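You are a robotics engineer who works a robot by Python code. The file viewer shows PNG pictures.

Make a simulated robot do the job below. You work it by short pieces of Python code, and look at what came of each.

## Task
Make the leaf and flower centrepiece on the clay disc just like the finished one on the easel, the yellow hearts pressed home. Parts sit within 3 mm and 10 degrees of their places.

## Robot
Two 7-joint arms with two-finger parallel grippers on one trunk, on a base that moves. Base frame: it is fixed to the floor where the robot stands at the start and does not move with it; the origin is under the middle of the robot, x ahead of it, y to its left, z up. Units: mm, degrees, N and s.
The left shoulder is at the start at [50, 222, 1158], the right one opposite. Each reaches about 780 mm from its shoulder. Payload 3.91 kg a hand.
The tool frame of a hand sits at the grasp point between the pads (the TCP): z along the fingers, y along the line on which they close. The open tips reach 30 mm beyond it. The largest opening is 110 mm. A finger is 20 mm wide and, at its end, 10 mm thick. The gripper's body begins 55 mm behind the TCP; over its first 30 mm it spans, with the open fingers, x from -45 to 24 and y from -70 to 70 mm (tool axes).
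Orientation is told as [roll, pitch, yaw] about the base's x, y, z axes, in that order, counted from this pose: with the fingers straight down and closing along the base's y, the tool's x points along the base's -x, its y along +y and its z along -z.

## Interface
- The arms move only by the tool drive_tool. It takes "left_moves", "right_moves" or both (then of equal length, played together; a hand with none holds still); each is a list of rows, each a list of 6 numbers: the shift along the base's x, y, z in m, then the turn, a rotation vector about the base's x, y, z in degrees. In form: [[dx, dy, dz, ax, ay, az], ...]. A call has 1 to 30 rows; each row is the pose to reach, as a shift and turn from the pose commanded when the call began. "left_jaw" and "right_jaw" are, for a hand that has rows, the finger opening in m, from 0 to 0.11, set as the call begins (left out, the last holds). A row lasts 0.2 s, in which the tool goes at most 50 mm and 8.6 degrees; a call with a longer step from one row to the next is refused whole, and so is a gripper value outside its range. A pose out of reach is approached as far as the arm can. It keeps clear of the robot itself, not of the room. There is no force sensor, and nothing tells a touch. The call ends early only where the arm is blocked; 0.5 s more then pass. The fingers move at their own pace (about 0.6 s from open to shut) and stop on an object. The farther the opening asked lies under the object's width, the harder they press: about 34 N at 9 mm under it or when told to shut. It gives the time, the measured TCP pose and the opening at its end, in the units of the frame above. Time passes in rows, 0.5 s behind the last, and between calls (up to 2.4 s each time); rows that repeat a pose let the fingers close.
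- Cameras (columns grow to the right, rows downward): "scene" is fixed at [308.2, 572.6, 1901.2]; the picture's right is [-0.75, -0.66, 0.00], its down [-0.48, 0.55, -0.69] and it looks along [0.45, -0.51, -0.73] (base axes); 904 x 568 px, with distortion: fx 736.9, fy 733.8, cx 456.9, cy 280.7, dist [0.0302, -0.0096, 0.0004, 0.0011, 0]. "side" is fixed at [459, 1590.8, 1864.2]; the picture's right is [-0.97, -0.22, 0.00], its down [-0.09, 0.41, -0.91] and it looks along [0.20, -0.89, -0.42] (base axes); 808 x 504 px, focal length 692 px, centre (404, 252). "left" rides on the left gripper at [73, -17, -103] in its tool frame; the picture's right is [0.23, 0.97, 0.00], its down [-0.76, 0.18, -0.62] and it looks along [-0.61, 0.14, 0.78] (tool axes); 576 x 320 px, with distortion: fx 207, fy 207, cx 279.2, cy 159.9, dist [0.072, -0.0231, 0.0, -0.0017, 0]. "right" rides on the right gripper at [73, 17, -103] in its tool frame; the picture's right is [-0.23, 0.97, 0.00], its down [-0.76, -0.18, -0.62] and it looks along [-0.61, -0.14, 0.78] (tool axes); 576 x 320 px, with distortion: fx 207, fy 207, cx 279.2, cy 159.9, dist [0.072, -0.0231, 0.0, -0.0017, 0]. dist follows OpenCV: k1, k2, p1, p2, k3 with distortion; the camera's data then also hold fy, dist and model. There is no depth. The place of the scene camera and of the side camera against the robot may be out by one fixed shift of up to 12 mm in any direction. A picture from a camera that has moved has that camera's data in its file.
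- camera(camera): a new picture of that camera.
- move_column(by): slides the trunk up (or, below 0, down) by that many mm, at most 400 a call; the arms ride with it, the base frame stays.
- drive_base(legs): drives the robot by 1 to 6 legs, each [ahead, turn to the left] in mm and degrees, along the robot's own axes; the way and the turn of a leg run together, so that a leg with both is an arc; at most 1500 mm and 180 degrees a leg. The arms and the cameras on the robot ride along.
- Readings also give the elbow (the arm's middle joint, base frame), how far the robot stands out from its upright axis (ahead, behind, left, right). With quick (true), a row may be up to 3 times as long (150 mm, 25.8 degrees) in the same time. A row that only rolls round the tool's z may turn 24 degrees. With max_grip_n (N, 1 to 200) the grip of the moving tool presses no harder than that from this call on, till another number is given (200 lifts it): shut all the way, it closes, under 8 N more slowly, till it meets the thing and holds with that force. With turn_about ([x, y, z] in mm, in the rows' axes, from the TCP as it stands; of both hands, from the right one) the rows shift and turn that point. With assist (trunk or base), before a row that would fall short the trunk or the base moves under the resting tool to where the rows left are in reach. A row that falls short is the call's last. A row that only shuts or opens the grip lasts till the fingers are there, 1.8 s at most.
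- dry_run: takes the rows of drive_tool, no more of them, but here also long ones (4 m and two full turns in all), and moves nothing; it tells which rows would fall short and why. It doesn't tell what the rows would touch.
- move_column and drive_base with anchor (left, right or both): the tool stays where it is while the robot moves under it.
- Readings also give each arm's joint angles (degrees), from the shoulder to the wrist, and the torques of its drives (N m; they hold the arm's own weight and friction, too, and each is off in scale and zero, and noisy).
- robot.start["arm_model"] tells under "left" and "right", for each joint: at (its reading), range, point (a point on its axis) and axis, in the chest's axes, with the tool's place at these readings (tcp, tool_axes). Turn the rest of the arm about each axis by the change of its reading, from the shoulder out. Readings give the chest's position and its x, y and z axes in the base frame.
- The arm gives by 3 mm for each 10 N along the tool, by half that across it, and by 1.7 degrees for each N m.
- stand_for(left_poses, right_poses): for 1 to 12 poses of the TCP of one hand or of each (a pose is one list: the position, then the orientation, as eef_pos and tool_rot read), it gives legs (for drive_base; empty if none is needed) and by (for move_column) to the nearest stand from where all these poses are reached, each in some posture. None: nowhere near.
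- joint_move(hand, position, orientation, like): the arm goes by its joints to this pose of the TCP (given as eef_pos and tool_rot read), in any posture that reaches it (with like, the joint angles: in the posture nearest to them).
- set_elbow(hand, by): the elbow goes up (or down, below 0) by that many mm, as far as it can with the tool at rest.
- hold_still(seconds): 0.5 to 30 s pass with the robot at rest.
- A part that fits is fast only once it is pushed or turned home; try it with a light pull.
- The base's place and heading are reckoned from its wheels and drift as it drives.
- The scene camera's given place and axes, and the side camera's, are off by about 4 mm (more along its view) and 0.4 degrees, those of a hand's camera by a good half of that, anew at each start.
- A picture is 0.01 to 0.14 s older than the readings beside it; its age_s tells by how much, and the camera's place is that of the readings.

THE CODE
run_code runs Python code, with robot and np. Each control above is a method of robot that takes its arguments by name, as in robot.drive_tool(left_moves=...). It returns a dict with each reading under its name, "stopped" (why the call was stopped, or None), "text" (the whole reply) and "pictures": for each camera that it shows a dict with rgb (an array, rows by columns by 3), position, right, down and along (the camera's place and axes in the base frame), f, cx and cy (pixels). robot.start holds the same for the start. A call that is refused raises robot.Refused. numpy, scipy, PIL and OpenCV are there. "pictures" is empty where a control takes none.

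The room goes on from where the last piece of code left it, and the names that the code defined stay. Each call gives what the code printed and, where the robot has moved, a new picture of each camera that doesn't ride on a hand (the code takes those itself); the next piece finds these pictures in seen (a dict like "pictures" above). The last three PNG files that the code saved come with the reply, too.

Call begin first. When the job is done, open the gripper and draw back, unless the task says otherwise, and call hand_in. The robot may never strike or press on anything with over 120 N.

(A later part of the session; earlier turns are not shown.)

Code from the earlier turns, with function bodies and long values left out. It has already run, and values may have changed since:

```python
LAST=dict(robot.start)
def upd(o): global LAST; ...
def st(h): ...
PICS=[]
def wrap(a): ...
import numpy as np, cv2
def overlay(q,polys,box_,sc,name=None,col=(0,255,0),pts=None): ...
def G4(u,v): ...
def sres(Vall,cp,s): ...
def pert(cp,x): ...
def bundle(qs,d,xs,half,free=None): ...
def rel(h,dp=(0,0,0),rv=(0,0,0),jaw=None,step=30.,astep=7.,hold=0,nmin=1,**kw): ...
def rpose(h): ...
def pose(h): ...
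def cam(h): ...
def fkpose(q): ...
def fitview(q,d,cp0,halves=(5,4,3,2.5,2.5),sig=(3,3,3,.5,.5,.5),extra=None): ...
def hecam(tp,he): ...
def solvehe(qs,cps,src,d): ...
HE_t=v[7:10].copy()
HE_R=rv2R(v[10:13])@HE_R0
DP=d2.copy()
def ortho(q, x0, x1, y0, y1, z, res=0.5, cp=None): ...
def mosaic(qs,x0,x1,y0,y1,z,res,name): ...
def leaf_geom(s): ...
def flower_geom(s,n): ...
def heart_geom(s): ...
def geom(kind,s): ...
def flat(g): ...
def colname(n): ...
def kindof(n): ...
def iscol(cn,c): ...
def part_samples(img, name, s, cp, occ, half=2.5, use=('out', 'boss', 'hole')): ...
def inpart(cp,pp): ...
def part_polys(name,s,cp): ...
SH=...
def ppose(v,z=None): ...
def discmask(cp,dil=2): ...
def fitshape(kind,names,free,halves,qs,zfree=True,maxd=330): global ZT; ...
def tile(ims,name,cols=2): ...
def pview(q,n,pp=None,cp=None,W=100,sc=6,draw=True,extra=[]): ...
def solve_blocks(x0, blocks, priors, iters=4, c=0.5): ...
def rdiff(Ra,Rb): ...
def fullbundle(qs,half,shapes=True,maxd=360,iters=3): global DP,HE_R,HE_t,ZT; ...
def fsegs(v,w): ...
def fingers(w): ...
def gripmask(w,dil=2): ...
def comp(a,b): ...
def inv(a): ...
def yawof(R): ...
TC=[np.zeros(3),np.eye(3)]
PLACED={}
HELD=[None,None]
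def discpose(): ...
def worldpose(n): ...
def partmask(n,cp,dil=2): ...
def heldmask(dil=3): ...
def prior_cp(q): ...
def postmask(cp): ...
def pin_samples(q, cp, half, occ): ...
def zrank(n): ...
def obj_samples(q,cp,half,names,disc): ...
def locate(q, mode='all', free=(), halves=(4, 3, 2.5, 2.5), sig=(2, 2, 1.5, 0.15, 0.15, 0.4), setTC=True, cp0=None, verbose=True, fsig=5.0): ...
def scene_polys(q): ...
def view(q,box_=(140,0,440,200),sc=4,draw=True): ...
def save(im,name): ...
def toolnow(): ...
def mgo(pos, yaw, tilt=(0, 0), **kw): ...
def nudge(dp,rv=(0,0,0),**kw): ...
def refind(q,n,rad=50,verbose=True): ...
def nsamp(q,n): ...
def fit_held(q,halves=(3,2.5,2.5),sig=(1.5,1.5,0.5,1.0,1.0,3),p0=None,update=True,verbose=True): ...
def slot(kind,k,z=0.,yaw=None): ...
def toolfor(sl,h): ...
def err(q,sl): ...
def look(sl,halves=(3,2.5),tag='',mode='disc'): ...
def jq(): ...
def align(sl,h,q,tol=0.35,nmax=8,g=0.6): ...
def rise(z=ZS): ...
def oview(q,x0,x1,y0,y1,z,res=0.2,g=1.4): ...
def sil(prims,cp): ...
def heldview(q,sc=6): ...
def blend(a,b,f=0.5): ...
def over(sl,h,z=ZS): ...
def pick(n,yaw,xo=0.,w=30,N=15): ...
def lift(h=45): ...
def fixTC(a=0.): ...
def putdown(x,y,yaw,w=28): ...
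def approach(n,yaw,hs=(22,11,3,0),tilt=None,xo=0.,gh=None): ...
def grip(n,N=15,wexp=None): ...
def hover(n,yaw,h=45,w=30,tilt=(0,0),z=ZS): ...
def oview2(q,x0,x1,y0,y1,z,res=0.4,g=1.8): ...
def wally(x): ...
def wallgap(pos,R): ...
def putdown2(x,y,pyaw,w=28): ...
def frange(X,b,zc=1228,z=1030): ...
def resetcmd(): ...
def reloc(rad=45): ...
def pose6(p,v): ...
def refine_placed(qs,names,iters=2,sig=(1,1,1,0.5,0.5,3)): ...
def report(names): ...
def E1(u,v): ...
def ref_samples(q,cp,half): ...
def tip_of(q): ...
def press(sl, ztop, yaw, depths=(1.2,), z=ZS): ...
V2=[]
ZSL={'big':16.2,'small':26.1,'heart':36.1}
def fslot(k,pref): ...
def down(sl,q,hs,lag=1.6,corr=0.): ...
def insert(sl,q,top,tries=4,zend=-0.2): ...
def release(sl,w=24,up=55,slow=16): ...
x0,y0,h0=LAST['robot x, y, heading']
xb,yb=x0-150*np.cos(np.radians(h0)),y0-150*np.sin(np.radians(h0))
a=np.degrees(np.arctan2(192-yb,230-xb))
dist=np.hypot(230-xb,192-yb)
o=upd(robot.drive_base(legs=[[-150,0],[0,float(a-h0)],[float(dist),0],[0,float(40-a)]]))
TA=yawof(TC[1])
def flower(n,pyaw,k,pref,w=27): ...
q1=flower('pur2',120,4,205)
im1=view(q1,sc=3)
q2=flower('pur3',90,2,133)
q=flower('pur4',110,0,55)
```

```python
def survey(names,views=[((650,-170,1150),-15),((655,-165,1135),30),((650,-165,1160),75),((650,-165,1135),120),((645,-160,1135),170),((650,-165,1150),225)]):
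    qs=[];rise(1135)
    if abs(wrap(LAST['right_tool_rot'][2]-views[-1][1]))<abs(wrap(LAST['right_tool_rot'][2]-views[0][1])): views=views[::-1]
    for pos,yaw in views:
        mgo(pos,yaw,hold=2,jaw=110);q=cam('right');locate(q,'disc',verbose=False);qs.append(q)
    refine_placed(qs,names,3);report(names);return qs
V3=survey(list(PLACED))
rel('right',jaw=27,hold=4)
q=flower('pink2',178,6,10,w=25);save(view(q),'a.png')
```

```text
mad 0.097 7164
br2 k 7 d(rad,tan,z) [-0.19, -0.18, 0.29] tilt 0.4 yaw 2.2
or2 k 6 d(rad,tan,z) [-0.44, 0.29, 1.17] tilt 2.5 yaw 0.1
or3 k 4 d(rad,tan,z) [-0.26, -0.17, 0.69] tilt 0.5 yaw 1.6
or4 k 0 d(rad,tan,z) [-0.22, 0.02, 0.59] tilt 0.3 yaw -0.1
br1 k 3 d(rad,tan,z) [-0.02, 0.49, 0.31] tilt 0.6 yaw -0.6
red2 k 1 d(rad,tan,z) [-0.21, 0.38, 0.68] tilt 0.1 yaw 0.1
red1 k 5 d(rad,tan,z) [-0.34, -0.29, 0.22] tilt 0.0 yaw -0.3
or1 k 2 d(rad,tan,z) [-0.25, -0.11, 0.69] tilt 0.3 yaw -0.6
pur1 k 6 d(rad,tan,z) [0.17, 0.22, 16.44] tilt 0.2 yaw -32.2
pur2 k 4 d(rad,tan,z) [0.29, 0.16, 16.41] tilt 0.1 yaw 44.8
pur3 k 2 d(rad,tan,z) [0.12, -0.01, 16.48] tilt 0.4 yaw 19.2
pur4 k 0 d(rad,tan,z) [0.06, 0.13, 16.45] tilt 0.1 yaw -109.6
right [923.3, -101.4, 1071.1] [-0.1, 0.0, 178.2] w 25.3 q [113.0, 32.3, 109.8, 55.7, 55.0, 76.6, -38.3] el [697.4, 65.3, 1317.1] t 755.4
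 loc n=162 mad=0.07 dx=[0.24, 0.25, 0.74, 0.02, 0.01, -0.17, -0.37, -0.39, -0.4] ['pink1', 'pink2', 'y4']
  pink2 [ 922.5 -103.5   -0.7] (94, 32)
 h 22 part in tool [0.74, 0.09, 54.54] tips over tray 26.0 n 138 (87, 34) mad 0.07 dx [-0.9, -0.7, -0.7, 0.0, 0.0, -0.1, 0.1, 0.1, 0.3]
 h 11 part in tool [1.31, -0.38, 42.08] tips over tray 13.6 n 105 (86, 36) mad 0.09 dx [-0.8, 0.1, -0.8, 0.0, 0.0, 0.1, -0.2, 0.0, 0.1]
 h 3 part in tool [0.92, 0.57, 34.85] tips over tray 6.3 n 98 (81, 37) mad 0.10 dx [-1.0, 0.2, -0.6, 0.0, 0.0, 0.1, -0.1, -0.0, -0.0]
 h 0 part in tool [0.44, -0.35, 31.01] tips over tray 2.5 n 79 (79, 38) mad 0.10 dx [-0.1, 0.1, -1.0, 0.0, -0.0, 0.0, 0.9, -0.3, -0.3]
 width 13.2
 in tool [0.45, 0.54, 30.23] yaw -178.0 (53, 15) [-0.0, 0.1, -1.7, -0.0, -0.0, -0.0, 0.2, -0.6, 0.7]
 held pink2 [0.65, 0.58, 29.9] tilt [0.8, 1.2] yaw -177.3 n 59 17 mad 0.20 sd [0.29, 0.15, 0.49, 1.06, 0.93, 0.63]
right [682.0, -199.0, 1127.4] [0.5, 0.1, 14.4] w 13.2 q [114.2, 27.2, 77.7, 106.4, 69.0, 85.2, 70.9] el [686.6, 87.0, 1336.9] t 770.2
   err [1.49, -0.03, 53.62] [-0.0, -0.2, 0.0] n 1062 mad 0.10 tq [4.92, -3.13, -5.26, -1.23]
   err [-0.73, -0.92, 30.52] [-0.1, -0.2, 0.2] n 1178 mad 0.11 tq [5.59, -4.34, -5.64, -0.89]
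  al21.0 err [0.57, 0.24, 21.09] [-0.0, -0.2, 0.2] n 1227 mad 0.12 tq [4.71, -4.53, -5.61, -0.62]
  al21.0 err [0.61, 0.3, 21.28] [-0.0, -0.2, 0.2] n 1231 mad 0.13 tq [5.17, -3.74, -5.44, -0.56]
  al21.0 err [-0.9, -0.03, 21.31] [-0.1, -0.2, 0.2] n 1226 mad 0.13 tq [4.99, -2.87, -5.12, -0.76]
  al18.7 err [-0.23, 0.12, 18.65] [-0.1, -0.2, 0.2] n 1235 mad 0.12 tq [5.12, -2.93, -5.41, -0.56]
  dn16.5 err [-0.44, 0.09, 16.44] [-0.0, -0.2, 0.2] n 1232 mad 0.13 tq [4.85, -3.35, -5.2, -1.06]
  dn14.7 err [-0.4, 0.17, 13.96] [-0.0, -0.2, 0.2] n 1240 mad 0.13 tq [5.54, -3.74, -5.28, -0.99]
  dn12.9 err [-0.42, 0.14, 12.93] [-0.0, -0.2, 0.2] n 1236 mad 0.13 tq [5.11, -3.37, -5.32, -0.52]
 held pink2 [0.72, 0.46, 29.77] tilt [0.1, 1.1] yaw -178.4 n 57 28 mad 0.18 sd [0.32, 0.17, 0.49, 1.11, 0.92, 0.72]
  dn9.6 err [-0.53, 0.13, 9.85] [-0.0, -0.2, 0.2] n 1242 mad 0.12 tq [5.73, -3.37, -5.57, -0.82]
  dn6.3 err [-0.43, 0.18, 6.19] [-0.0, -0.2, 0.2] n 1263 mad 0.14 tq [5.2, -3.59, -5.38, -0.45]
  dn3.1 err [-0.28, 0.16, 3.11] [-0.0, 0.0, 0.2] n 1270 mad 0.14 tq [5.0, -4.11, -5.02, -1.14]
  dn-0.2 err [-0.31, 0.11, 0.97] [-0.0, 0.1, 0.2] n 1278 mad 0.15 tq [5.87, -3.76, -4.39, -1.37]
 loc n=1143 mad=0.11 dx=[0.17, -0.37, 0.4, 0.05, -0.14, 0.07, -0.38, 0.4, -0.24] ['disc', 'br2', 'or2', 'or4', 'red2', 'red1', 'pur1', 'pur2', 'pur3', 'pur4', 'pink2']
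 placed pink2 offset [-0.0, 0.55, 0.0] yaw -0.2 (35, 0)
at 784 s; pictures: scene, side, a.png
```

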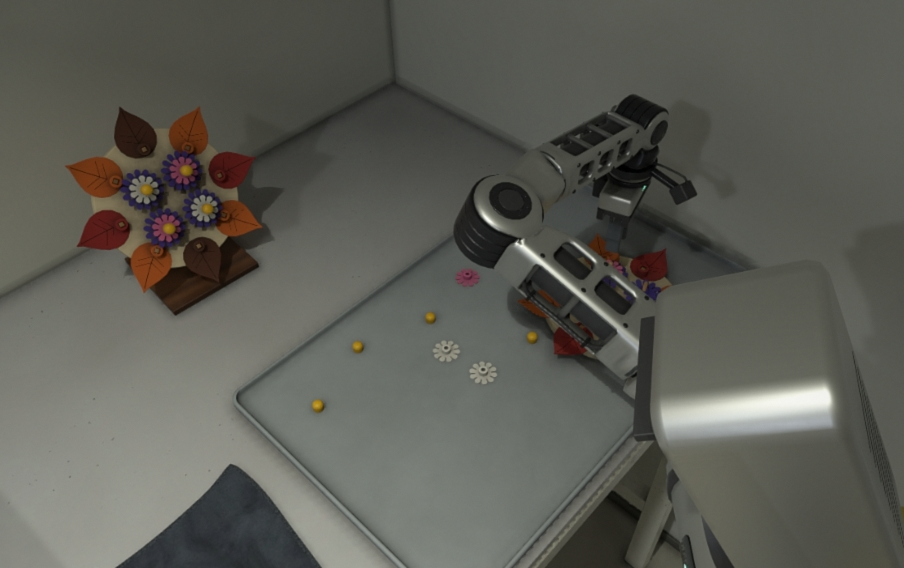

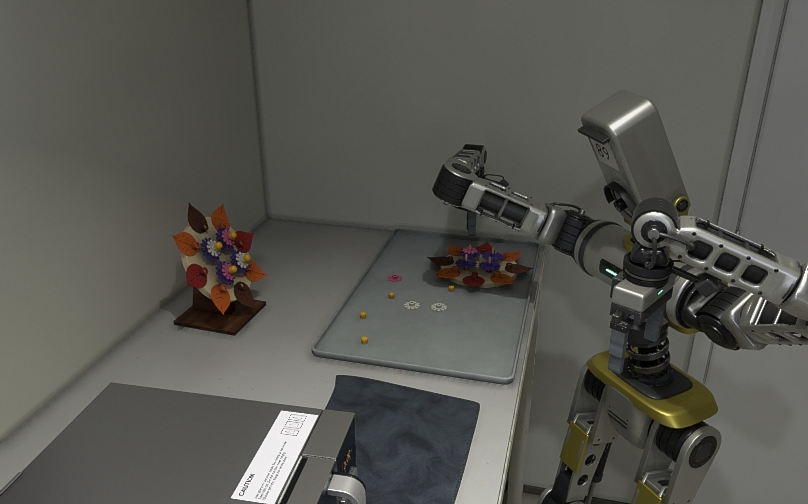

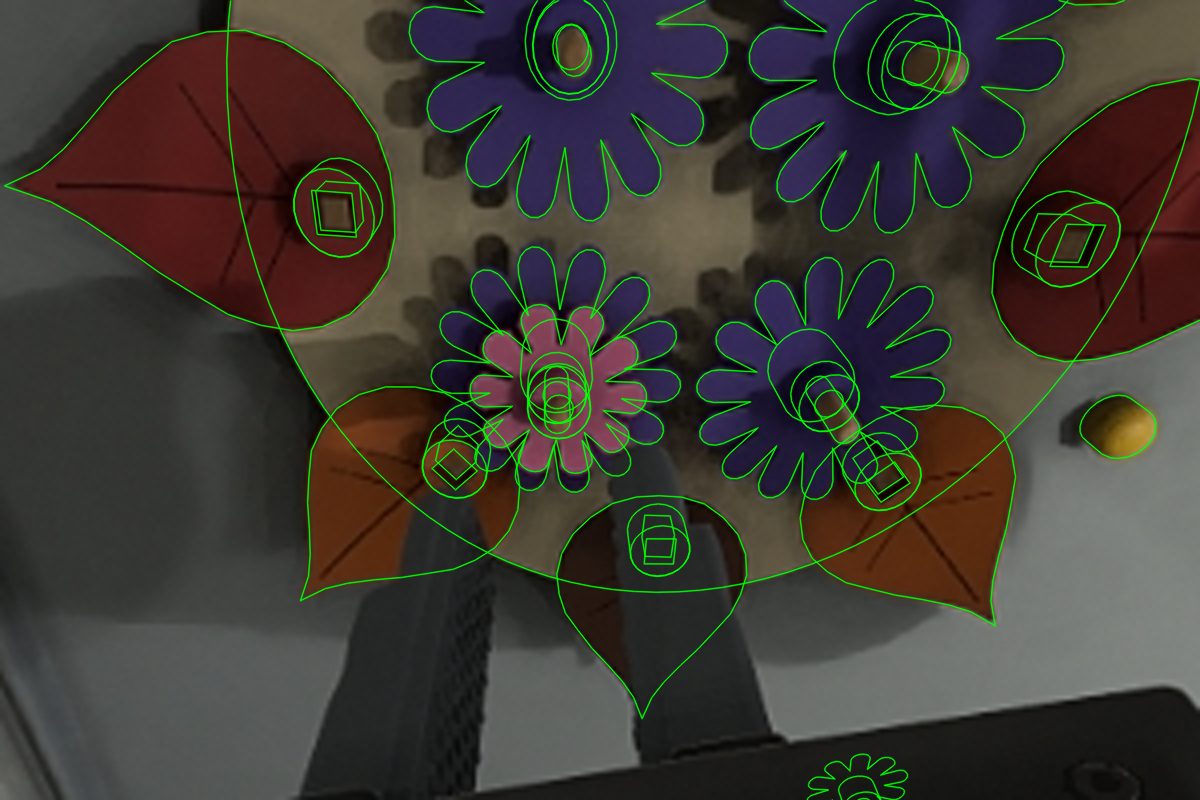

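```python
svp=dict(PLACED);LEAVES=[n for n in PLACED if kindof(n)=='leaf'];PURS=[n for n in PLACED if kindof(n)=='big']
for n in svp:
    if n not in LEAVES: del PLACED[n]
refine_placed(V2,LEAVES,3)
for n in PURS: PLACED[n]=svp[n]
refine_placed(V3,PURS,3);report(PLACED)
PLACED['pink2']=svp['pink2'];locate(PICS[-1],'disc',['pink2'],halves=(3,2.5));report(['pink2'])
q=flower('pink1',120,2,133,w=25);save(view(q),'a.png')
```

```text
mad 0.108 6071
mad 0.105 7167
br2 k 7 d(rad,tan,z) [-0.14, 0.05, -0.1] tilt 0.3 yaw 2.0
or2 k 6 d(rad,tan,z) [-0.33, 0.47, 0.78] tilt 2.1 yaw 0.1
or3 k 4 d(rad,tan,z) [-0.04, -0.26, 0.26] tilt 0.1 yaw 1.6
or4 k 0 d(rad,tan,z) [0.2, 0.18, -0.16] tilt 0.2 yaw 0.1
br1 k 3 d(rad,tan,z) [0.13, 0.4, -0.11] tilt 0.6 yaw -0.7
red2 k 1 d(rad,tan,z) [0.15, 0.45, -0.01] tilt 0.1 yaw 0.2
red1 k 5 d(rad,tan,z) [-0.29, -0.45, -0.01] tilt 0.4 yaw -0.1
or1 k 2 d(rad,tan,z) [0.18, -0.15, -0.07] tilt 0.5 yaw -0.7
pur1 k 6 d(rad,tan,z) [0.11, 0.27, 16.34] tilt 0.2 yaw -32.2
pur2 k 4 d(rad,tan,z) [0.28, 0.08, 16.31] tilt 0.2 yaw 44.8
pur3 k 2 d(rad,tan,z) [0.28, -0.04, 16.23] tilt 0.4 yaw 19.2
pur4 k 0 d(rad,tan,z) [0.16, 0.25, 16.22] tilt 0.1 yaw -109.6
 loc n=1151 mad=0.12 dx=[-0.1, 0.11, -0.12, -0.01, -0.07, 0.06, -0.05, 0.08, 0.03] ['disc', 'br2', 'or2', 'or4', 'red2', 'red1', 'pur1', 'pur2', 'pur3', 'pur4', 'pink2']
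pink2 k 6 d(rad,tan,z) [-0.64, 0.02, 26.1] tilt 0.0 yaw 152.8
right [866.8, -67.1, 1069.1] [0.2, 0.0, 120.1] w 24.3 q [110.7, 16.9, 102.6, 80.6, 66.6, 75.9, 7.8] el [678.0, 143.8, 1324.0] t 788.6
 loc n=617 mad=0.14 dx=[-1.74, -0.8, -0.45, 0.15, -0.08, -0.2, -0.13, -0.25, -0.19] ['disc', 'br2', 'or4', 'red2', 'pur3', 'pur4', 'pink1', 'y3']
  pink1 [867.3 -69.3   8. ] (95, 32)
 h 22 part in tool [-0.93, 0.22, 54.23] tips over tray 25.7 n 512 (85, 34) mad 0.14 dx [-0.3, -0.5, -0.2, 0.2, -0.1, -0.1, -0.4, -0.3, -0.0]
 h 11 part in tool [0.27, 0.11, 42.39] tips over tray 13.9 n 498 (80, 36) mad 0.16 dx [-0.5, -0.7, -0.7, 0.1, -0.0, -0.1, 0.1, -0.1, -0.1]
 h 3 part in tool [0.44, 0.28, 35.09] tips over tray 6.6 n 386 (77, 37) mad 0.17 dx [-0.0, 0.5, -0.1, 0.2, -0.1, -0.1, 0.0, -0.1, -0.2]
 h 0 part in tool [1.18, 1.42, 31.31] tips over tray 2.8 n 327 (77, 38) mad 0.18 dx [-0.9, -1.0, -0.8, 0.2, -0.0, -0.1, -0.5, -0.3, 0.1]
 width 12.9
 in tool [1.27, 0.43, 30.85] yaw -111.7 (62, 22) [0.4, -0.1, -0.4, 0.3, -0.1, -0.1, 0.6, -0.1, 0.1]
 held pink1 [1.7, 0.44, 30.15] tilt [-0.6, 0.6] yaw -111.5 n 76 33 mad 0.30 sd [0.27, 0.16, 0.47, 0.94, 0.76, 0.66]
right [614.3, -130.4, 1126.9] [0.2, -0.3, 128.2] w 12.9 q [133.1, 10.0, 81.2, 128.7, 54.4, 65.0, -41.7] el [622.6, 134.8, 1429.8] t 799.4
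   err [-0.84, 0.8, 53.58] [-0.0, 0.2, -0.2] n 945 mad 0.13 tq [4.44, -4.12, -3.56, -2.12]
   err [1.51, 0.99, 31.34] [0.2, -0.2, 0.3] n 1054 mad 0.15 tq [5.11, -3.92, -4.1, -2.01]
  al21.0 err [0.6, -0.41, 21.73] [0.3, -0.2, 0.3] n 1104 mad 0.14 tq [4.97, -4.1, -4.11, -2.54]
  al21.0 err [0.57, -0.56, 20.67] [0.3, -0.2, 0.3] n 1117 mad 0.15 tq [4.2, -4.82, -3.63, -1.42]
  al21.0 err [-0.93, -0.44, 20.66] [0.3, -0.2, 0.3] n 1112 mad 0.15 tq [4.49, -4.8, -3.57, -1.79]
  al18.7 err [-0.67, -0.5, 19.23] [0.3, -0.2, 0.3] n 1120 mad 0.14 tq [4.53, -4.5, -3.97, -1.78]
  al18.7 err [0.03, 0.07, 18.14] [0.3, -0.2, 0.3] n 1117 mad 0.15 tq [5.11, -5.27, -3.87, -1.57]
  dn16.5 err [0.69, -0.65, 17.18] [0.3, -0.2, 0.3] n 1125 mad 0.15 tq [4.27, -5.07, -3.83, -1.65]
  dn14.7 err [0.29, -0.46, 15.23] [0.2, -0.2, 0.3] n 1140 mad 0.16 tq [4.75, -4.69, -3.34, -0.76]
  dn12.9 err [0.35, -0.46, 14.23] [0.3, -0.2, 0.3] n 1134 mad 0.15 tq [4.1, -4.31, -3.86, -1.35]
 held pink1 [1.77, 0.47, 30.14] tilt [-0.4, -0.0] yaw -111.4 n 65 33 mad 0.19 sd [0.28, 0.16, 0.47, 0.91, 0.73, 0.74]
  dn9.6 err [0.34, -0.47, 10.13] [0.3, -0.1, 0.3] n 1159 mad 0.15 tq [4.51, -4.57, -3.71, -1.27]
  dn6.3 err [0.29, -0.44, 6.76] [0.1, -0.3, 0.3] n 1180 mad 0.17 tq [4.4, -4.07, -3.11, -0.52]
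  dn3.1 err [0.23, -0.41, 3.38] [0.1, -0.3, 0.4] n 1173 mad 0.16 tq [4.03, -3.6, -3.01, 0.28]
  dn-0.2 err [0.19, -0.49, 1.14] [0.1, -0.3, 0.4] n 1188 mad 0.17 tq [4.41, -3.86, -2.44, -0.13]
 loc n=1034 mad=0.13 dx=[0.07, -0.38, -0.52, 0.1, 0.02, 0.04, 0.04, 0.13, 0.33] ['disc', 'br2', 'or3', 'or4', 'br1', 'red2', 'or1', 'pur1', 'pur2', 'pur3', 'pur4', 'pink1']
 placed pink1 offset [0.12, 0.07, 0.0] yaw 0.3 (38, 0)
at 813 s; pictures: scene, side, a.png
```

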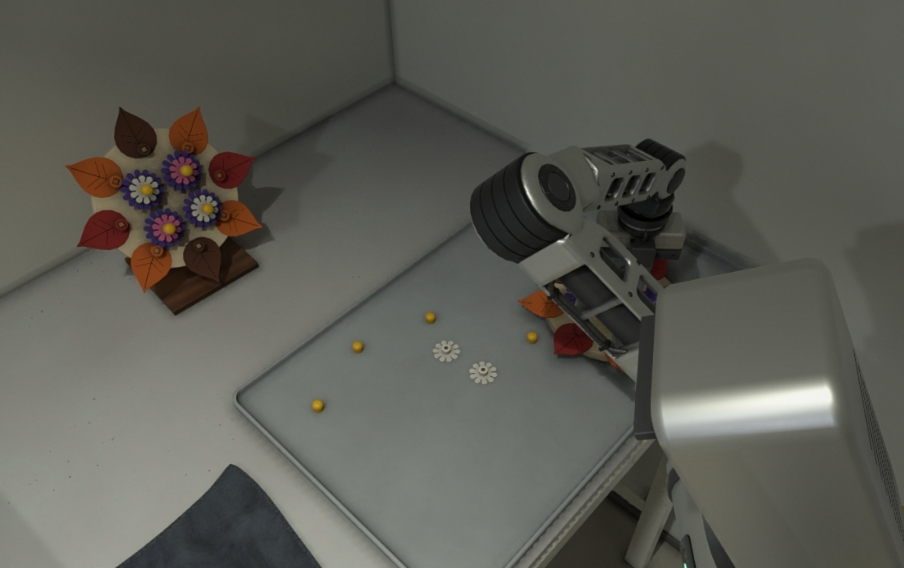

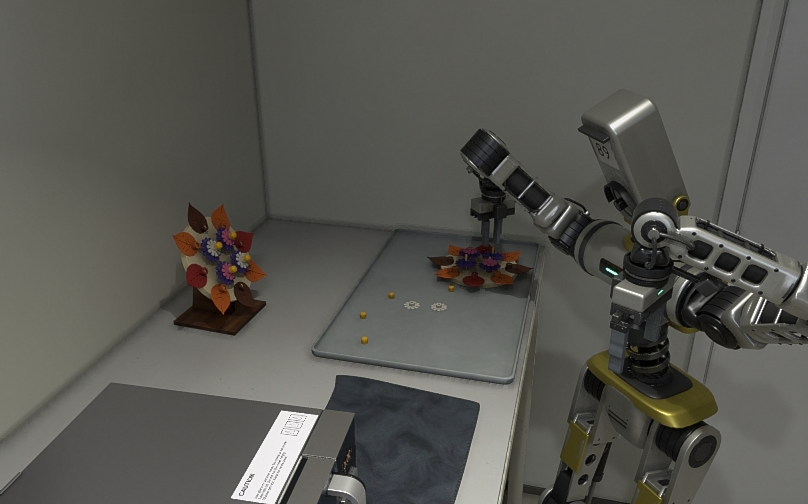

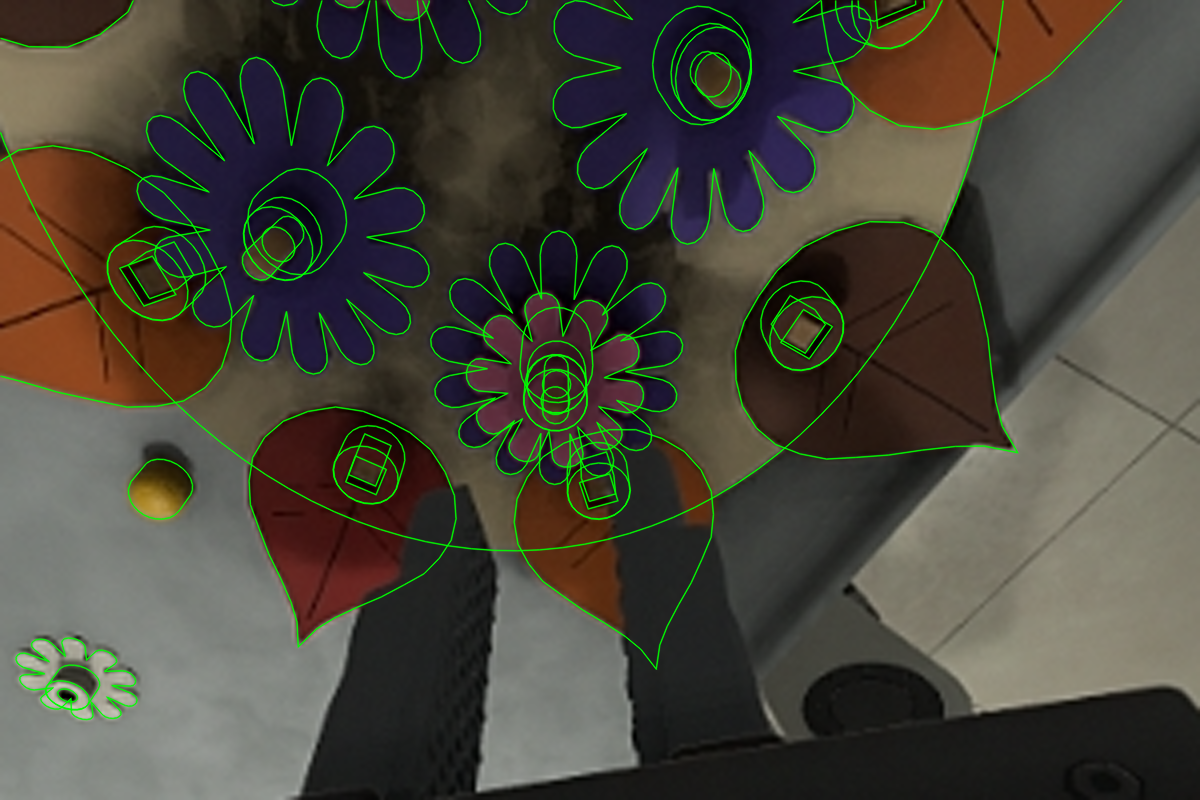

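```python
q1=flower('wh1',170,4,205,w=25);im1=view(q1,sc=3)
q2=flower('wh2',160,0,55,w=25);tile([im1,view(q2,sc=3)],'a.png')
```

```text
right [721.2, 66.0, 1069.6] [0.1, 0.1, 170.1] w 24.7 q [122.6, -17.6, 112.9, 123.9, 68.9, 64.2, -45.0] el [556.9, 272.7, 1379.1] t 816.8
 loc n=776 mad=0.16 dx=[0.16, 1.7, 1.41, 0.02, -0.05, -0.05, 0.0, -0.15, -0.02] ['disc', 'or4', 'red2', 'or1', 'pur3', 'pur4', 'wh1', 'wh2', 'y3']
  wh1 [720.5  64.3 -43.7] (88, 32)
 h 22 part in tool [0.36, 0.39, 53.68] tips over tray 25.2 n 668 (81, 34) mad 0.18 dx [-0.1, 0.3, 0.0, 0.2, -0.1, -0.0, -0.1, 0.1, 0.0]
 h 11 part in tool [-0.43, 0.71, 43.37] tips over tray 14.9 n 651 (73, 36) mad 0.20 dx [-0.2, -0.2, 0.2, 0.2, -0.1, -0.0, 0.0, 0.0, -0.1]
 h 3 part in tool [1.51, 0.14, 34.33] tips over tray 5.8 n 558 (72, 35) mad 0.20 dx [-0.5, -0.7, 0.2, 0.0, -0.2, -0.0, 0.0, -0.1, 0.2]
 h 0 part in tool [0.19, 0.43, 31.55] tips over tray 3.1 n 554 (67, 37) mad 0.22 dx [-0.4, 0.4, 0.1, 0.0, -0.2, 0.1, -0.0, -0.1, 0.0]
 width 13.3
 in tool [0.38, 0.24, 31.47] yaw 146.4 (44, 14) [-0.1, -0.0, 0.5, 0.0, -0.3, 0.0, -0.1, 0.2, 0.1]
 held wh1 [0.24, 0.04, 31.43] tilt [-0.2, 0.5] yaw 146.6 n 21 9 mad 0.12 sd [0.38, 0.28, 0.59, 1.37, 0.97, 1.04]
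right [615.3, -198.5, 1123.7] [0.3, 0.2, -166.0] w 13.3 q [152.2, 20.0, 80.4, 118.3, 39.2, 53.7, -99.8] el [585.8, 42.4, 1468.9] t 828.2
   err [-0.02, -0.4, 50.09] [0.1, 0.2, -0.1] n 1114 mad 0.12 tq [1.8, -7.37, -2.41, -2.99]
   err [0.6, 0.17, 31.13] [-0.0, -0.0, 0.1] n 1226 mad 0.13 tq [1.8, -8.3, -2.59, -2.1]
  al21.0 err [0.7, 1.34, 20.2] [-0.0, -0.0, 0.1] n 1284 mad 0.13 tq [1.72, -8.29, -2.42, -2.03]
  al21.0 err [0.62, -0.22, 21.21] [-0.0, 0.0, 0.1] n 1261 mad 0.14 tq [2.32, -7.21, -2.66, -1.83]
  al21.0 err [0.61, -0.15, 21.1] [-0.0, 0.0, 0.1] n 1267 mad 0.13 tq [2.08, -7.7, -2.73, -2.21]
  al18.7 err [0.26, -0.37, 18.48] [-0.0, -0.0, 0.1] n 1270 mad 0.14 tq [1.51, -7.95, -2.37, -2.13]
  al18.7 err [0.17, -0.39, 18.42] [-0.0, 0.0, 0.1] n 1276 mad 0.14 tq [1.7, -8.04, -2.58, -2.46]
  al18.7 err [-0.47, 0.35, 18.39] [-0.0, 0.0, 0.1] n 1267 mad 0.13 tq [1.79, -7.91, -2.67, -2.73]
  al18.7 err [-0.48, 0.35, 18.44] [-0.0, 0.0, 0.1] n 1269 mad 0.13 tq [1.68, -7.57, -2.45, -2.0]
  al18.7 err [0.23, -0.35, 18.44] [-0.0, 0.0, 0.1] n 1283 mad 0.13 tq [2.15, -7.54, -2.85, -1.99]
  al18.7 err [0.12, -0.38, 18.38] [-0.0, -0.0, 0.1] n 1279 mad 0.13 tq [2.1, -7.91, -2.4, -2.78]
  dn16.5 err [0.21, -0.34, 17.36] [-0.0, 0.0, 0.1] n 1298 mad 0.14 tq [1.97, -8.04, -2.55, -2.06]
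  dn14.7 err [0.92, 0.23, 15.8] [-0.0, 0.0, 0.1] n 1318 mad 0.13 tq [1.91, -7.75, -2.78, -2.41]
  dn12.9 err [0.27, 0.05, 13.35] [-0.0, 0.1, 0.1] n 1310 mad 0.14 tq [2.74, -8.17, -2.54, -1.93]
 held wh1 [1.4, 0.5, 30.3] tilt [-0.2, 0.6] yaw 147.0 n 70 30 mad 0.38 sd [0.3, 0.16, 0.49, 1.08, 1.29, 0.7]
  dn9.6 err [-0.37, 0.35, 10.3] [-0.0, 0.0, 0.1] n 1308 mad 0.14 tq [2.39, -7.89, -2.41, -2.22]
  dn6.3 err [-0.46, 0.32, 6.49] [-0.0, 0.0, 0.1] n 1335 mad 0.14 tq [2.07, -8.41, -2.41, -1.79]
  dn3.1 err [-0.34, 0.22, 4.25] [-0.0, 0.0, 0.1] n 1329 mad 0.15 tq [2.11, -8.1, -2.84, -2.1]
  dn-0.2 err [-0.3, 0.27, 1.24] [-0.0, 0.0, 0.1] n 1348 mad 0.15 tq [2.31, -8.32, -2.42, -1.98]
 loc n=1224 mad=0.12 dx=[-0.14, -0.14, -0.23, 0.05, 0.09, -0.08, 0.28, 0.47, -0.73] ['disc', 'or3', 'br1', 'red2', 'red1', 'or1', 'pur1', 'pur2', 'pur3', 'pur4', 'pink2', 'pink1', 'wh1']
 placed wh1 offset [0.52, 0.15, 0.0] yaw -0.7 (63, 0)
right [788.9, 69.8, 1070.8] [-0.1, 0.0, 160.4] w 24.2 q [118.4, -10.7, 111.8, 107.5, 66.4, 68.1, -26.8] el [589.2, 255.8, 1362.4] t 848.5
 loc n=720 mad=0.15 dx=[-1.56, -0.08, 0.19, -0.14, -0.24, 0.13, 0.06, -0.02, -0.3] ['disc', 'or4', 'red2', 'pur4', 'wh2', 'y1', 'y2', 'y3', 'y4']
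  wh2 [789.3  70.2  37.5] (93, 32)
 h 22 part in tool [1.68, 1.62, 54.13] tips over tray 25.6 n 659 (89, 35) mad 0.16 dx [-0.2, 0.5, 0.7, -0.2, -0.3, 0.1, 0.0, 0.0, 0.2]
 h 11 part in tool [0.21, -0.42, 42.21] tips over tray 13.7 n 659 (75, 36) mad 0.18 dx [-0.4, 0.2, 0.2, -0.2, -0.3, 0.0, -0.0, -0.0, 0.1]
 h 3 part in tool [-0.05, -0.55, 35.11] tips over tray 6.6 n 655 (73, 35) mad 0.18 dx [-0.5, 0.3, 0.7, -0.2, -0.3, 0.0, -0.0, -0.0, -0.4]
 h 0 part in tool [-0.49, 0.36, 31.98] tips over tray 3.5 n 644 (66, 37) mad 0.19 dx [-1.1, 0.2, -0.0, -0.2, -0.2, -0.1, 0.1, -0.0, 0.2]
 width 13.1
 in tool [-0.47, 0.16, 32.14] yaw -121.9 (46, 15) [-0.5, 0.3, 0.3, -0.1, -0.2, -0.1, -0.1, -0.3, 0.3]
 held wh2 [-0.69, 0.36, 32.14] tilt [-0.4, 0.4] yaw -123.3 n 26 19 mad 0.16 sd [0.46, 0.33, 0.66, 1.39, 0.79, 1.57]
right [681.8, -136.8, 1126.5] [-0.4, -0.2, 67.0] w 13.1 q [119.6, 13.5, 82.7, 116.6, 64.3, 77.5, 24.2] el [655.1, 145.0, 1373.4] t 861.3
   err [0.75, -1.96, 51.45] [-0.1, -0.3, 0.3] n 1045 mad 0.13 tq [5.87, -4.04, -4.89, -1.37]
   err [0.88, -0.65, 32.03] [0.3, -0.0, -0.1] n 1096 mad 0.14 tq [6.97, -3.02, -4.48, -1.96]
  al21.0 err [0.72, 0.54, 20.94] [0.3, -0.0, -0.2] n 1145 mad 0.15 tq [6.48, -4.3, -5.13, -1.26]
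  al21.0 err [0.82, 0.63, 21.24] [0.3, 0.0, -0.2] n 1148 mad 0.14 tq [6.75, -3.47, -4.62, -0.86]
  al21.0 err [0.15, 0.01, 21.26] [0.3, 0.0, -0.1] n 1145 mad 0.15 tq [6.61, -3.11, -4.39, -0.91]
  al18.7 err [-0.64, 0.81, 18.15] [0.3, 0.0, -0.1] n 1150 mad 0.15 tq [5.87, -3.09, -4.7, -0.98]
  al18.7 err [0.08, 0.02, 18.15] [0.3, 0.0, -0.2] n 1151 mad 0.15 tq [6.28, -3.6, -4.92, -1.05]
  dn16.5 err [0.15, 0.07, 16.64] [0.3, 0.0, -0.1] n 1166 mad 0.15 tq [6.12, -3.45, -4.48, -1.24]
  dn14.7 err [0.13, 0.08, 14.61] [0.3, 0.0, -0.1] n 1179 mad 0.15 tq [6.22, -3.39, -4.84, -1.13]
  dn12.9 err [-0.09, -0.25, 12.68] [0.4, -0.1, -0.2] n 1184 mad 0.16 tq [6.29, -3.89, -4.54, -1.13]
 held wh2 [0.33, 0.36, 30.81] tilt [-0.0, 0.4] yaw -122.7 n 74 31 mad 0.38 sd [0.3, 0.14, 0.48, 0.92, 0.65, 0.69]
  dn9.6 err [0.07, -0.16, 9.71] [0.3, 0.0, -0.1] n 1193 mad 0.17 tq [6.05, -3.36, -4.53, -0.91]
  dn6.3 err [-0.05, -0.24, 5.48] [0.4, 0.0, -0.2] n 1227 mad 0.17 tq [6.54, -3.7, -4.81, -0.7]
  dn3.1 err [0.42, 0.21, 2.94] [0.3, 0.0, -0.1] n 1228 mad 0.16 tq [6.42, -3.23, -4.93, -0.86]
  dn-0.2 err [0.39, 0.3, -0.65] [0.3, 0.0, -0.1] n 1230 mad 0.18 tq [6.52, -3.6, -4.94, -0.79]
 loc n=1128 mad=0.13 dx=[0.13, -0.61, -0.56, 0.22, 0.03, -0.01, -0.11, -0.33, -1.17] ['disc', 'br2', 'or2', 'or4', 'red2', 'or1', 'pur1', 'pur2', 'pur3', 'pur4', 'pink2', 'pink1', 'wh2']
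 placed wh2 offset [-0.31, -0.17, 0.0] yaw -1.2 (60, 0)
at 876 s; pictures: scene, side, a.png
```

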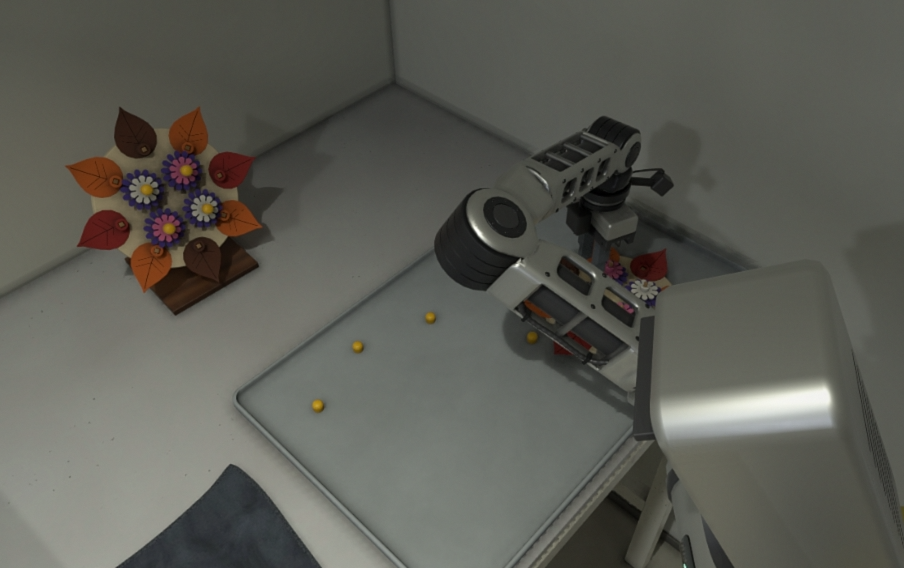

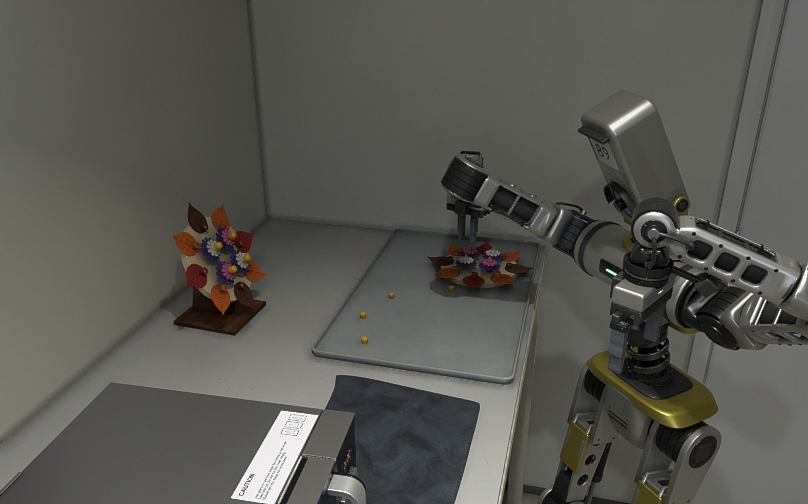

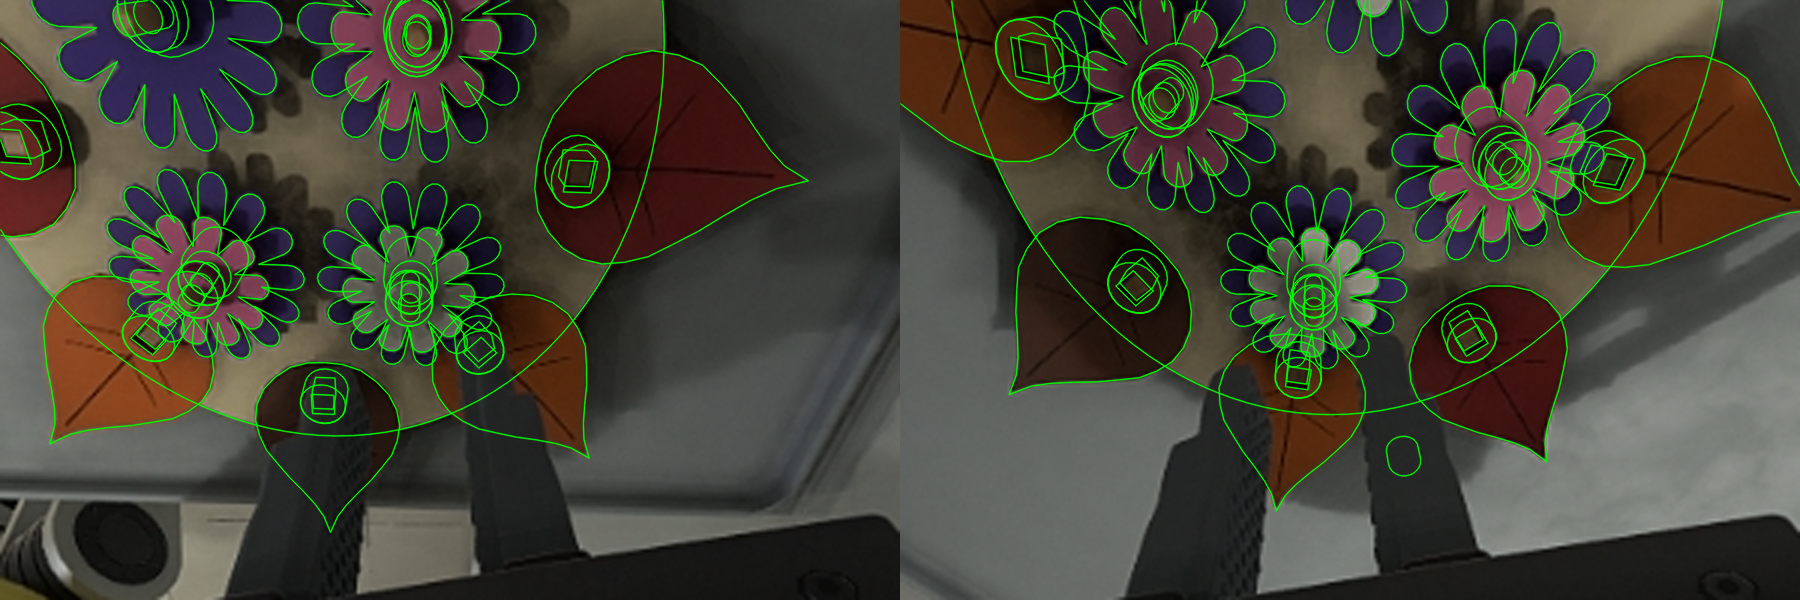

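```python
SMALLS=[n for n in PLACED if kindof(n)=='small']
V4=survey(SMALLS);save(view(V4[2],(170,20,400,180),5,False),'b.png')
rel('right',jaw=28,hold=4)
qa,qb=pick('y3',66,w=26,N=25);fixTC(TA)
tile([view(qa,(240,90,330,180),8),overlay(qb,part_polys('y3',SH['heart'],inpart((HE_t,HE_R),HELD[1])),(240,90,330,180),8,pts=qb['hs'][:,5:7])],'c.png')
sl=fslot(0,55);top=DP[12]-ZSL['heart'];q=over(sl,top+14);q=align(sl,top+3.7,q,0.6,3)
save(view(q,(220,70,350,200),8),'a.png');print(HELD[1][0])
```

```text
mad 0.118 8180
pink2 k 6 d(rad,tan,z) [-0.53, 0.19, 26.0] tilt 0.8 yaw 152.9
pink1 k 2 d(rad,tan,z) [0.2, -0.19, 26.07] tilt 0.8 yaw -26.5
wh1 k 4 d(rad,tan,z) [-0.39, -0.2, 26.27] tilt 0.9 yaw -63.9
wh2 k 0 d(rad,tan,z) [-0.18, -0.08, 26.06] tilt 1.6 yaw -100.0
right [703.8, -33.0, 1069.3] [-0.1, -0.1, 66.3] w 25.6 q [105.3, -4.3, 93.0, 125.0, 78.5, 79.8, 34.6] el [628.4, 242.1, 1307.1] t 901.4
 loc n=623 mad=0.16 dx=[0.38, 0.8, 0.07, -0.06, -0.16, -0.06, -0.22, -0.21, -0.05] ['br2', 'or4', 'red2', 'pur4', 'y3']
  y3 [704.5 -34.2   1. ] (61, 0)
 h 22 part in tool [0.45, 0.42, 53.59] tips over tray 25.1 n 640 (67, 0) mad 0.16 dx [0.1, -0.3, -0.2, 0.2, -0.1, 0.0, -0.0, 0.0, 0.1]
 h 11 part in tool [0.32, 1.25, 42.04] tips over tray 13.5 n 661 (69, 0) mad 0.19 dx [0.2, -0.5, -0.0, 0.1, -0.2, 0.0, -0.0, -0.0, 0.6]
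 h 3 part in tool [1.22, 1.35, 33.13] tips over tray 4.6 n 676 (70, 0) mad 0.21 dx [-0.8, 0.2, -0.6, 0.1, -0.1, -0.1, 0.0, -0.0, 0.1]
 h 0 part in tool [0.43, 0.7, 30.8] tips over tray 2.3 n 681 (69, 0) mad 0.20 dx [-0.1, -0.1, -0.2, 0.2, -0.1, 0.0, 0.0, 0.0, 0.6]
 width 15.1
 in tool [-0.54, 0.22, 30.84] yaw -63.7 (25, 0) [-0.0, -0.5, -0.2, 0.1, -0.1, -0.0, 0.7, 0.6, 0.1]
 held y3 [0.27, 0.14, 30.25] tilt [-1.2, -0.2] yaw -63.9 n 28 0 mad 0.28 sd [0.36, 0.27, 0.63, 1.45, 1.4, 2.9]
right [680.5, -133.4, 1124.8] [0.0, 0.0, 55.5] w 15.1 q [112.9, 14.0, 80.7, 117.4, 68.8, 82.9, 32.9] el [670.2, 152.0, 1343.0] t 911.0
   err [-1.2, 0.18, 41.08] [0.1, 0.0, 0.2] n 1135 mad 0.12 tq [6.12, -2.94, -4.45, -0.76]
   err [-0.14, 0.19, 22.16] [0.1, 0.0, -0.3] n 1157 mad 0.14 tq [5.94, -2.97, -4.89, -1.12]
  al11.0 err [0.48, -0.41, 11.08] [0.1, 0.1, -0.3] n 1206 mad 0.13 tq [6.86, -2.38, -5.51, -0.59]
  al11.0 err [0.31, -0.45, 11.22] [0.1, 0.1, -0.3] n 1202 mad 0.14 tq [6.49, -2.41, -4.81, -0.21]
[-0.4  0.2 30.8]
at 913 s; pictures: scene, side, b.png, c.png, a.png
```

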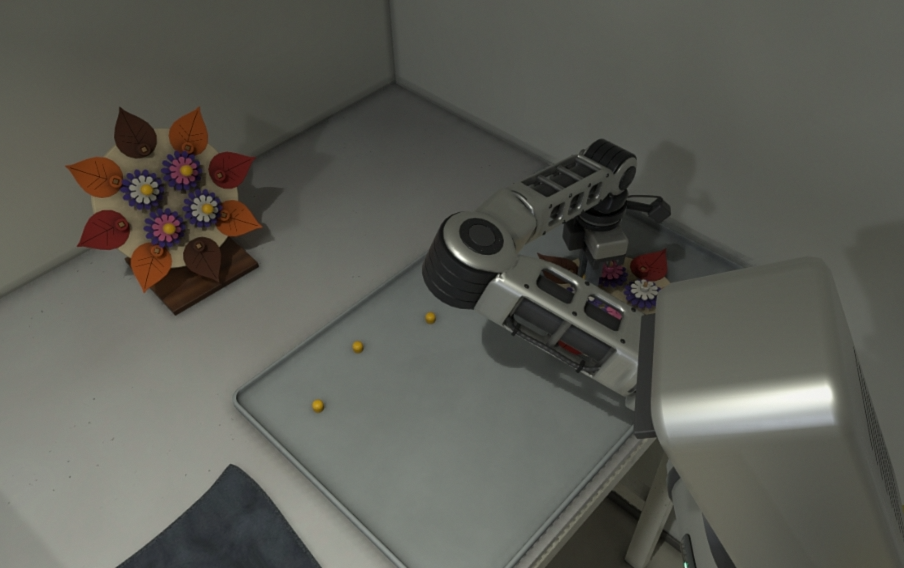

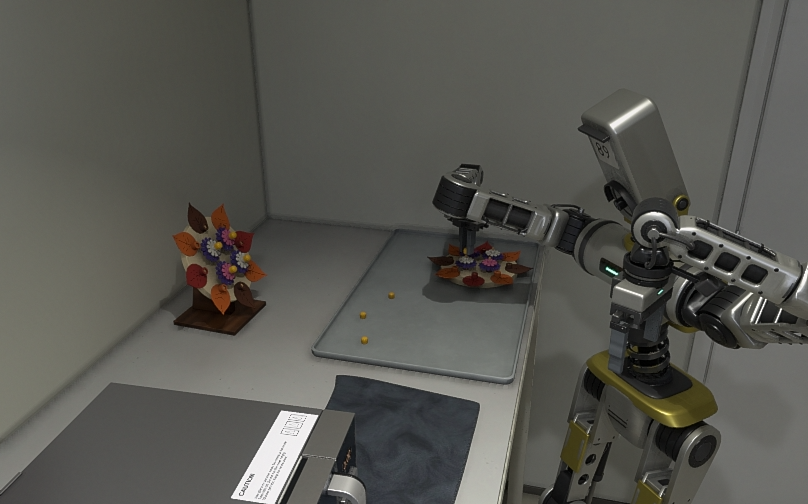

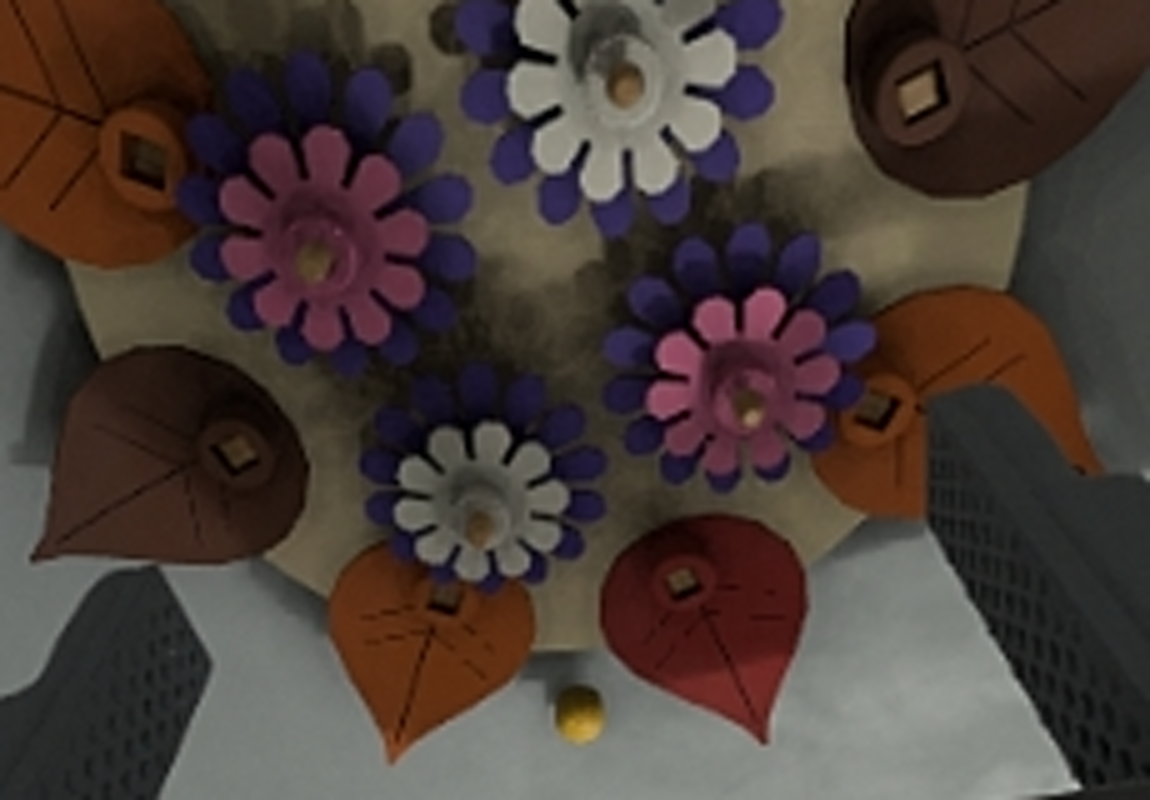

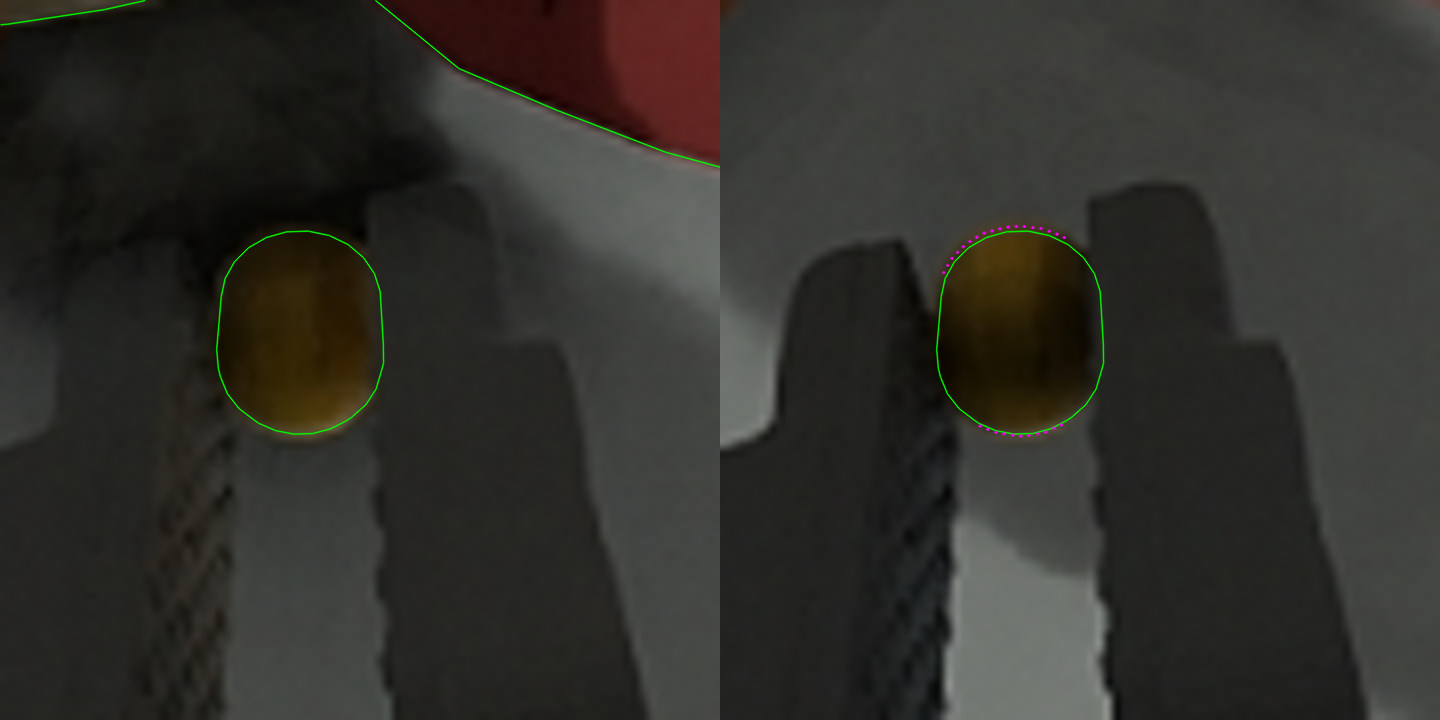

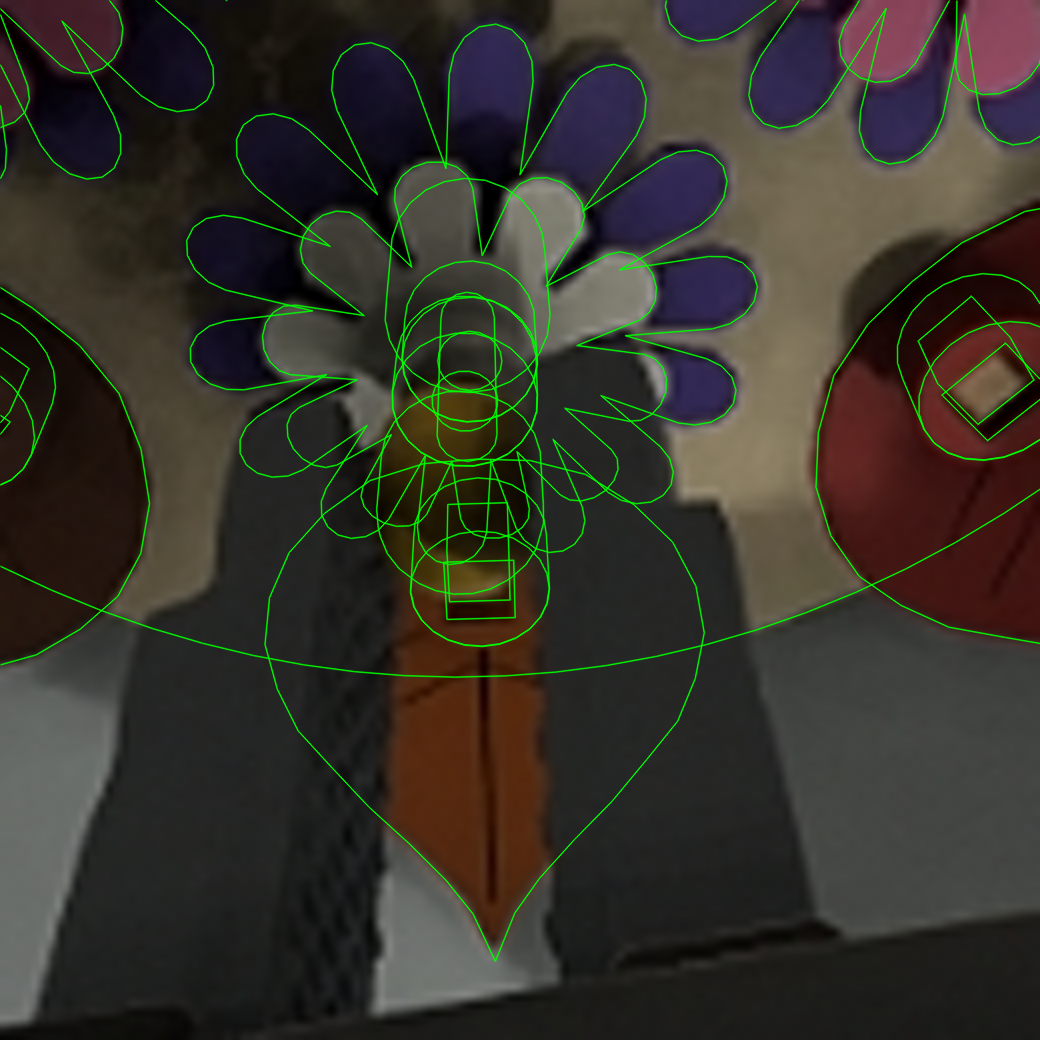

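```python
q=look(sl)
save(view(q,None,2,True) if False else q['rgb'],'a.png')
print(top, sl)
```

```text
   err [0.29, -0.45, 11.23] [0.1, 0.1, -0.3] n 1203 mad 0.15 tq [6.49, -2.41, -4.81, -0.21]
7.251569395865957 (array([46.1,  0. , 36.1]), array([[ 0.6,  0.8,  0. ],
       [-0.8,  0.6,  0. ],
       [ 0. ,  0. ,  1. ]]))
at 913 s; pictures: a.png
```

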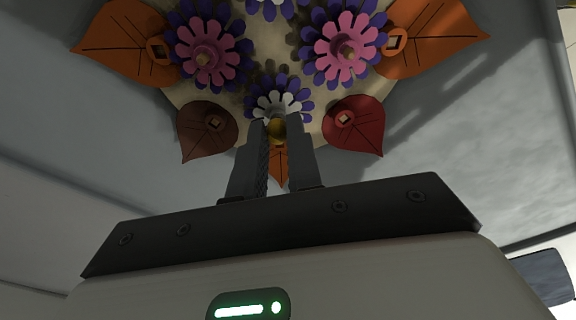

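```python
print(SH.keys(), DP.round(2), HELD)
from PIL import Image
im=Image.fromarray(q['rgb']).crop((150,0,410,180)).resize((1300,900),Image.BICUBIC); im.save('a.png')
```

```text
dict_keys(['leaf', 'big', 'small', 'heart']) [ 647.5 -165.8 1015.5   43.4  107.2   83.     7.6   10.8   46.     8.9   16.3    2.9   43.4] ['y3', (array([-0.4,  0.2, 30.8]), array([[-0.4, -0.9, -0. ],
       [-0.9,  0.4, -0. ],
       [ 0. , -0. , -1. ]]))]
at 913 s; pictures: a.png
```

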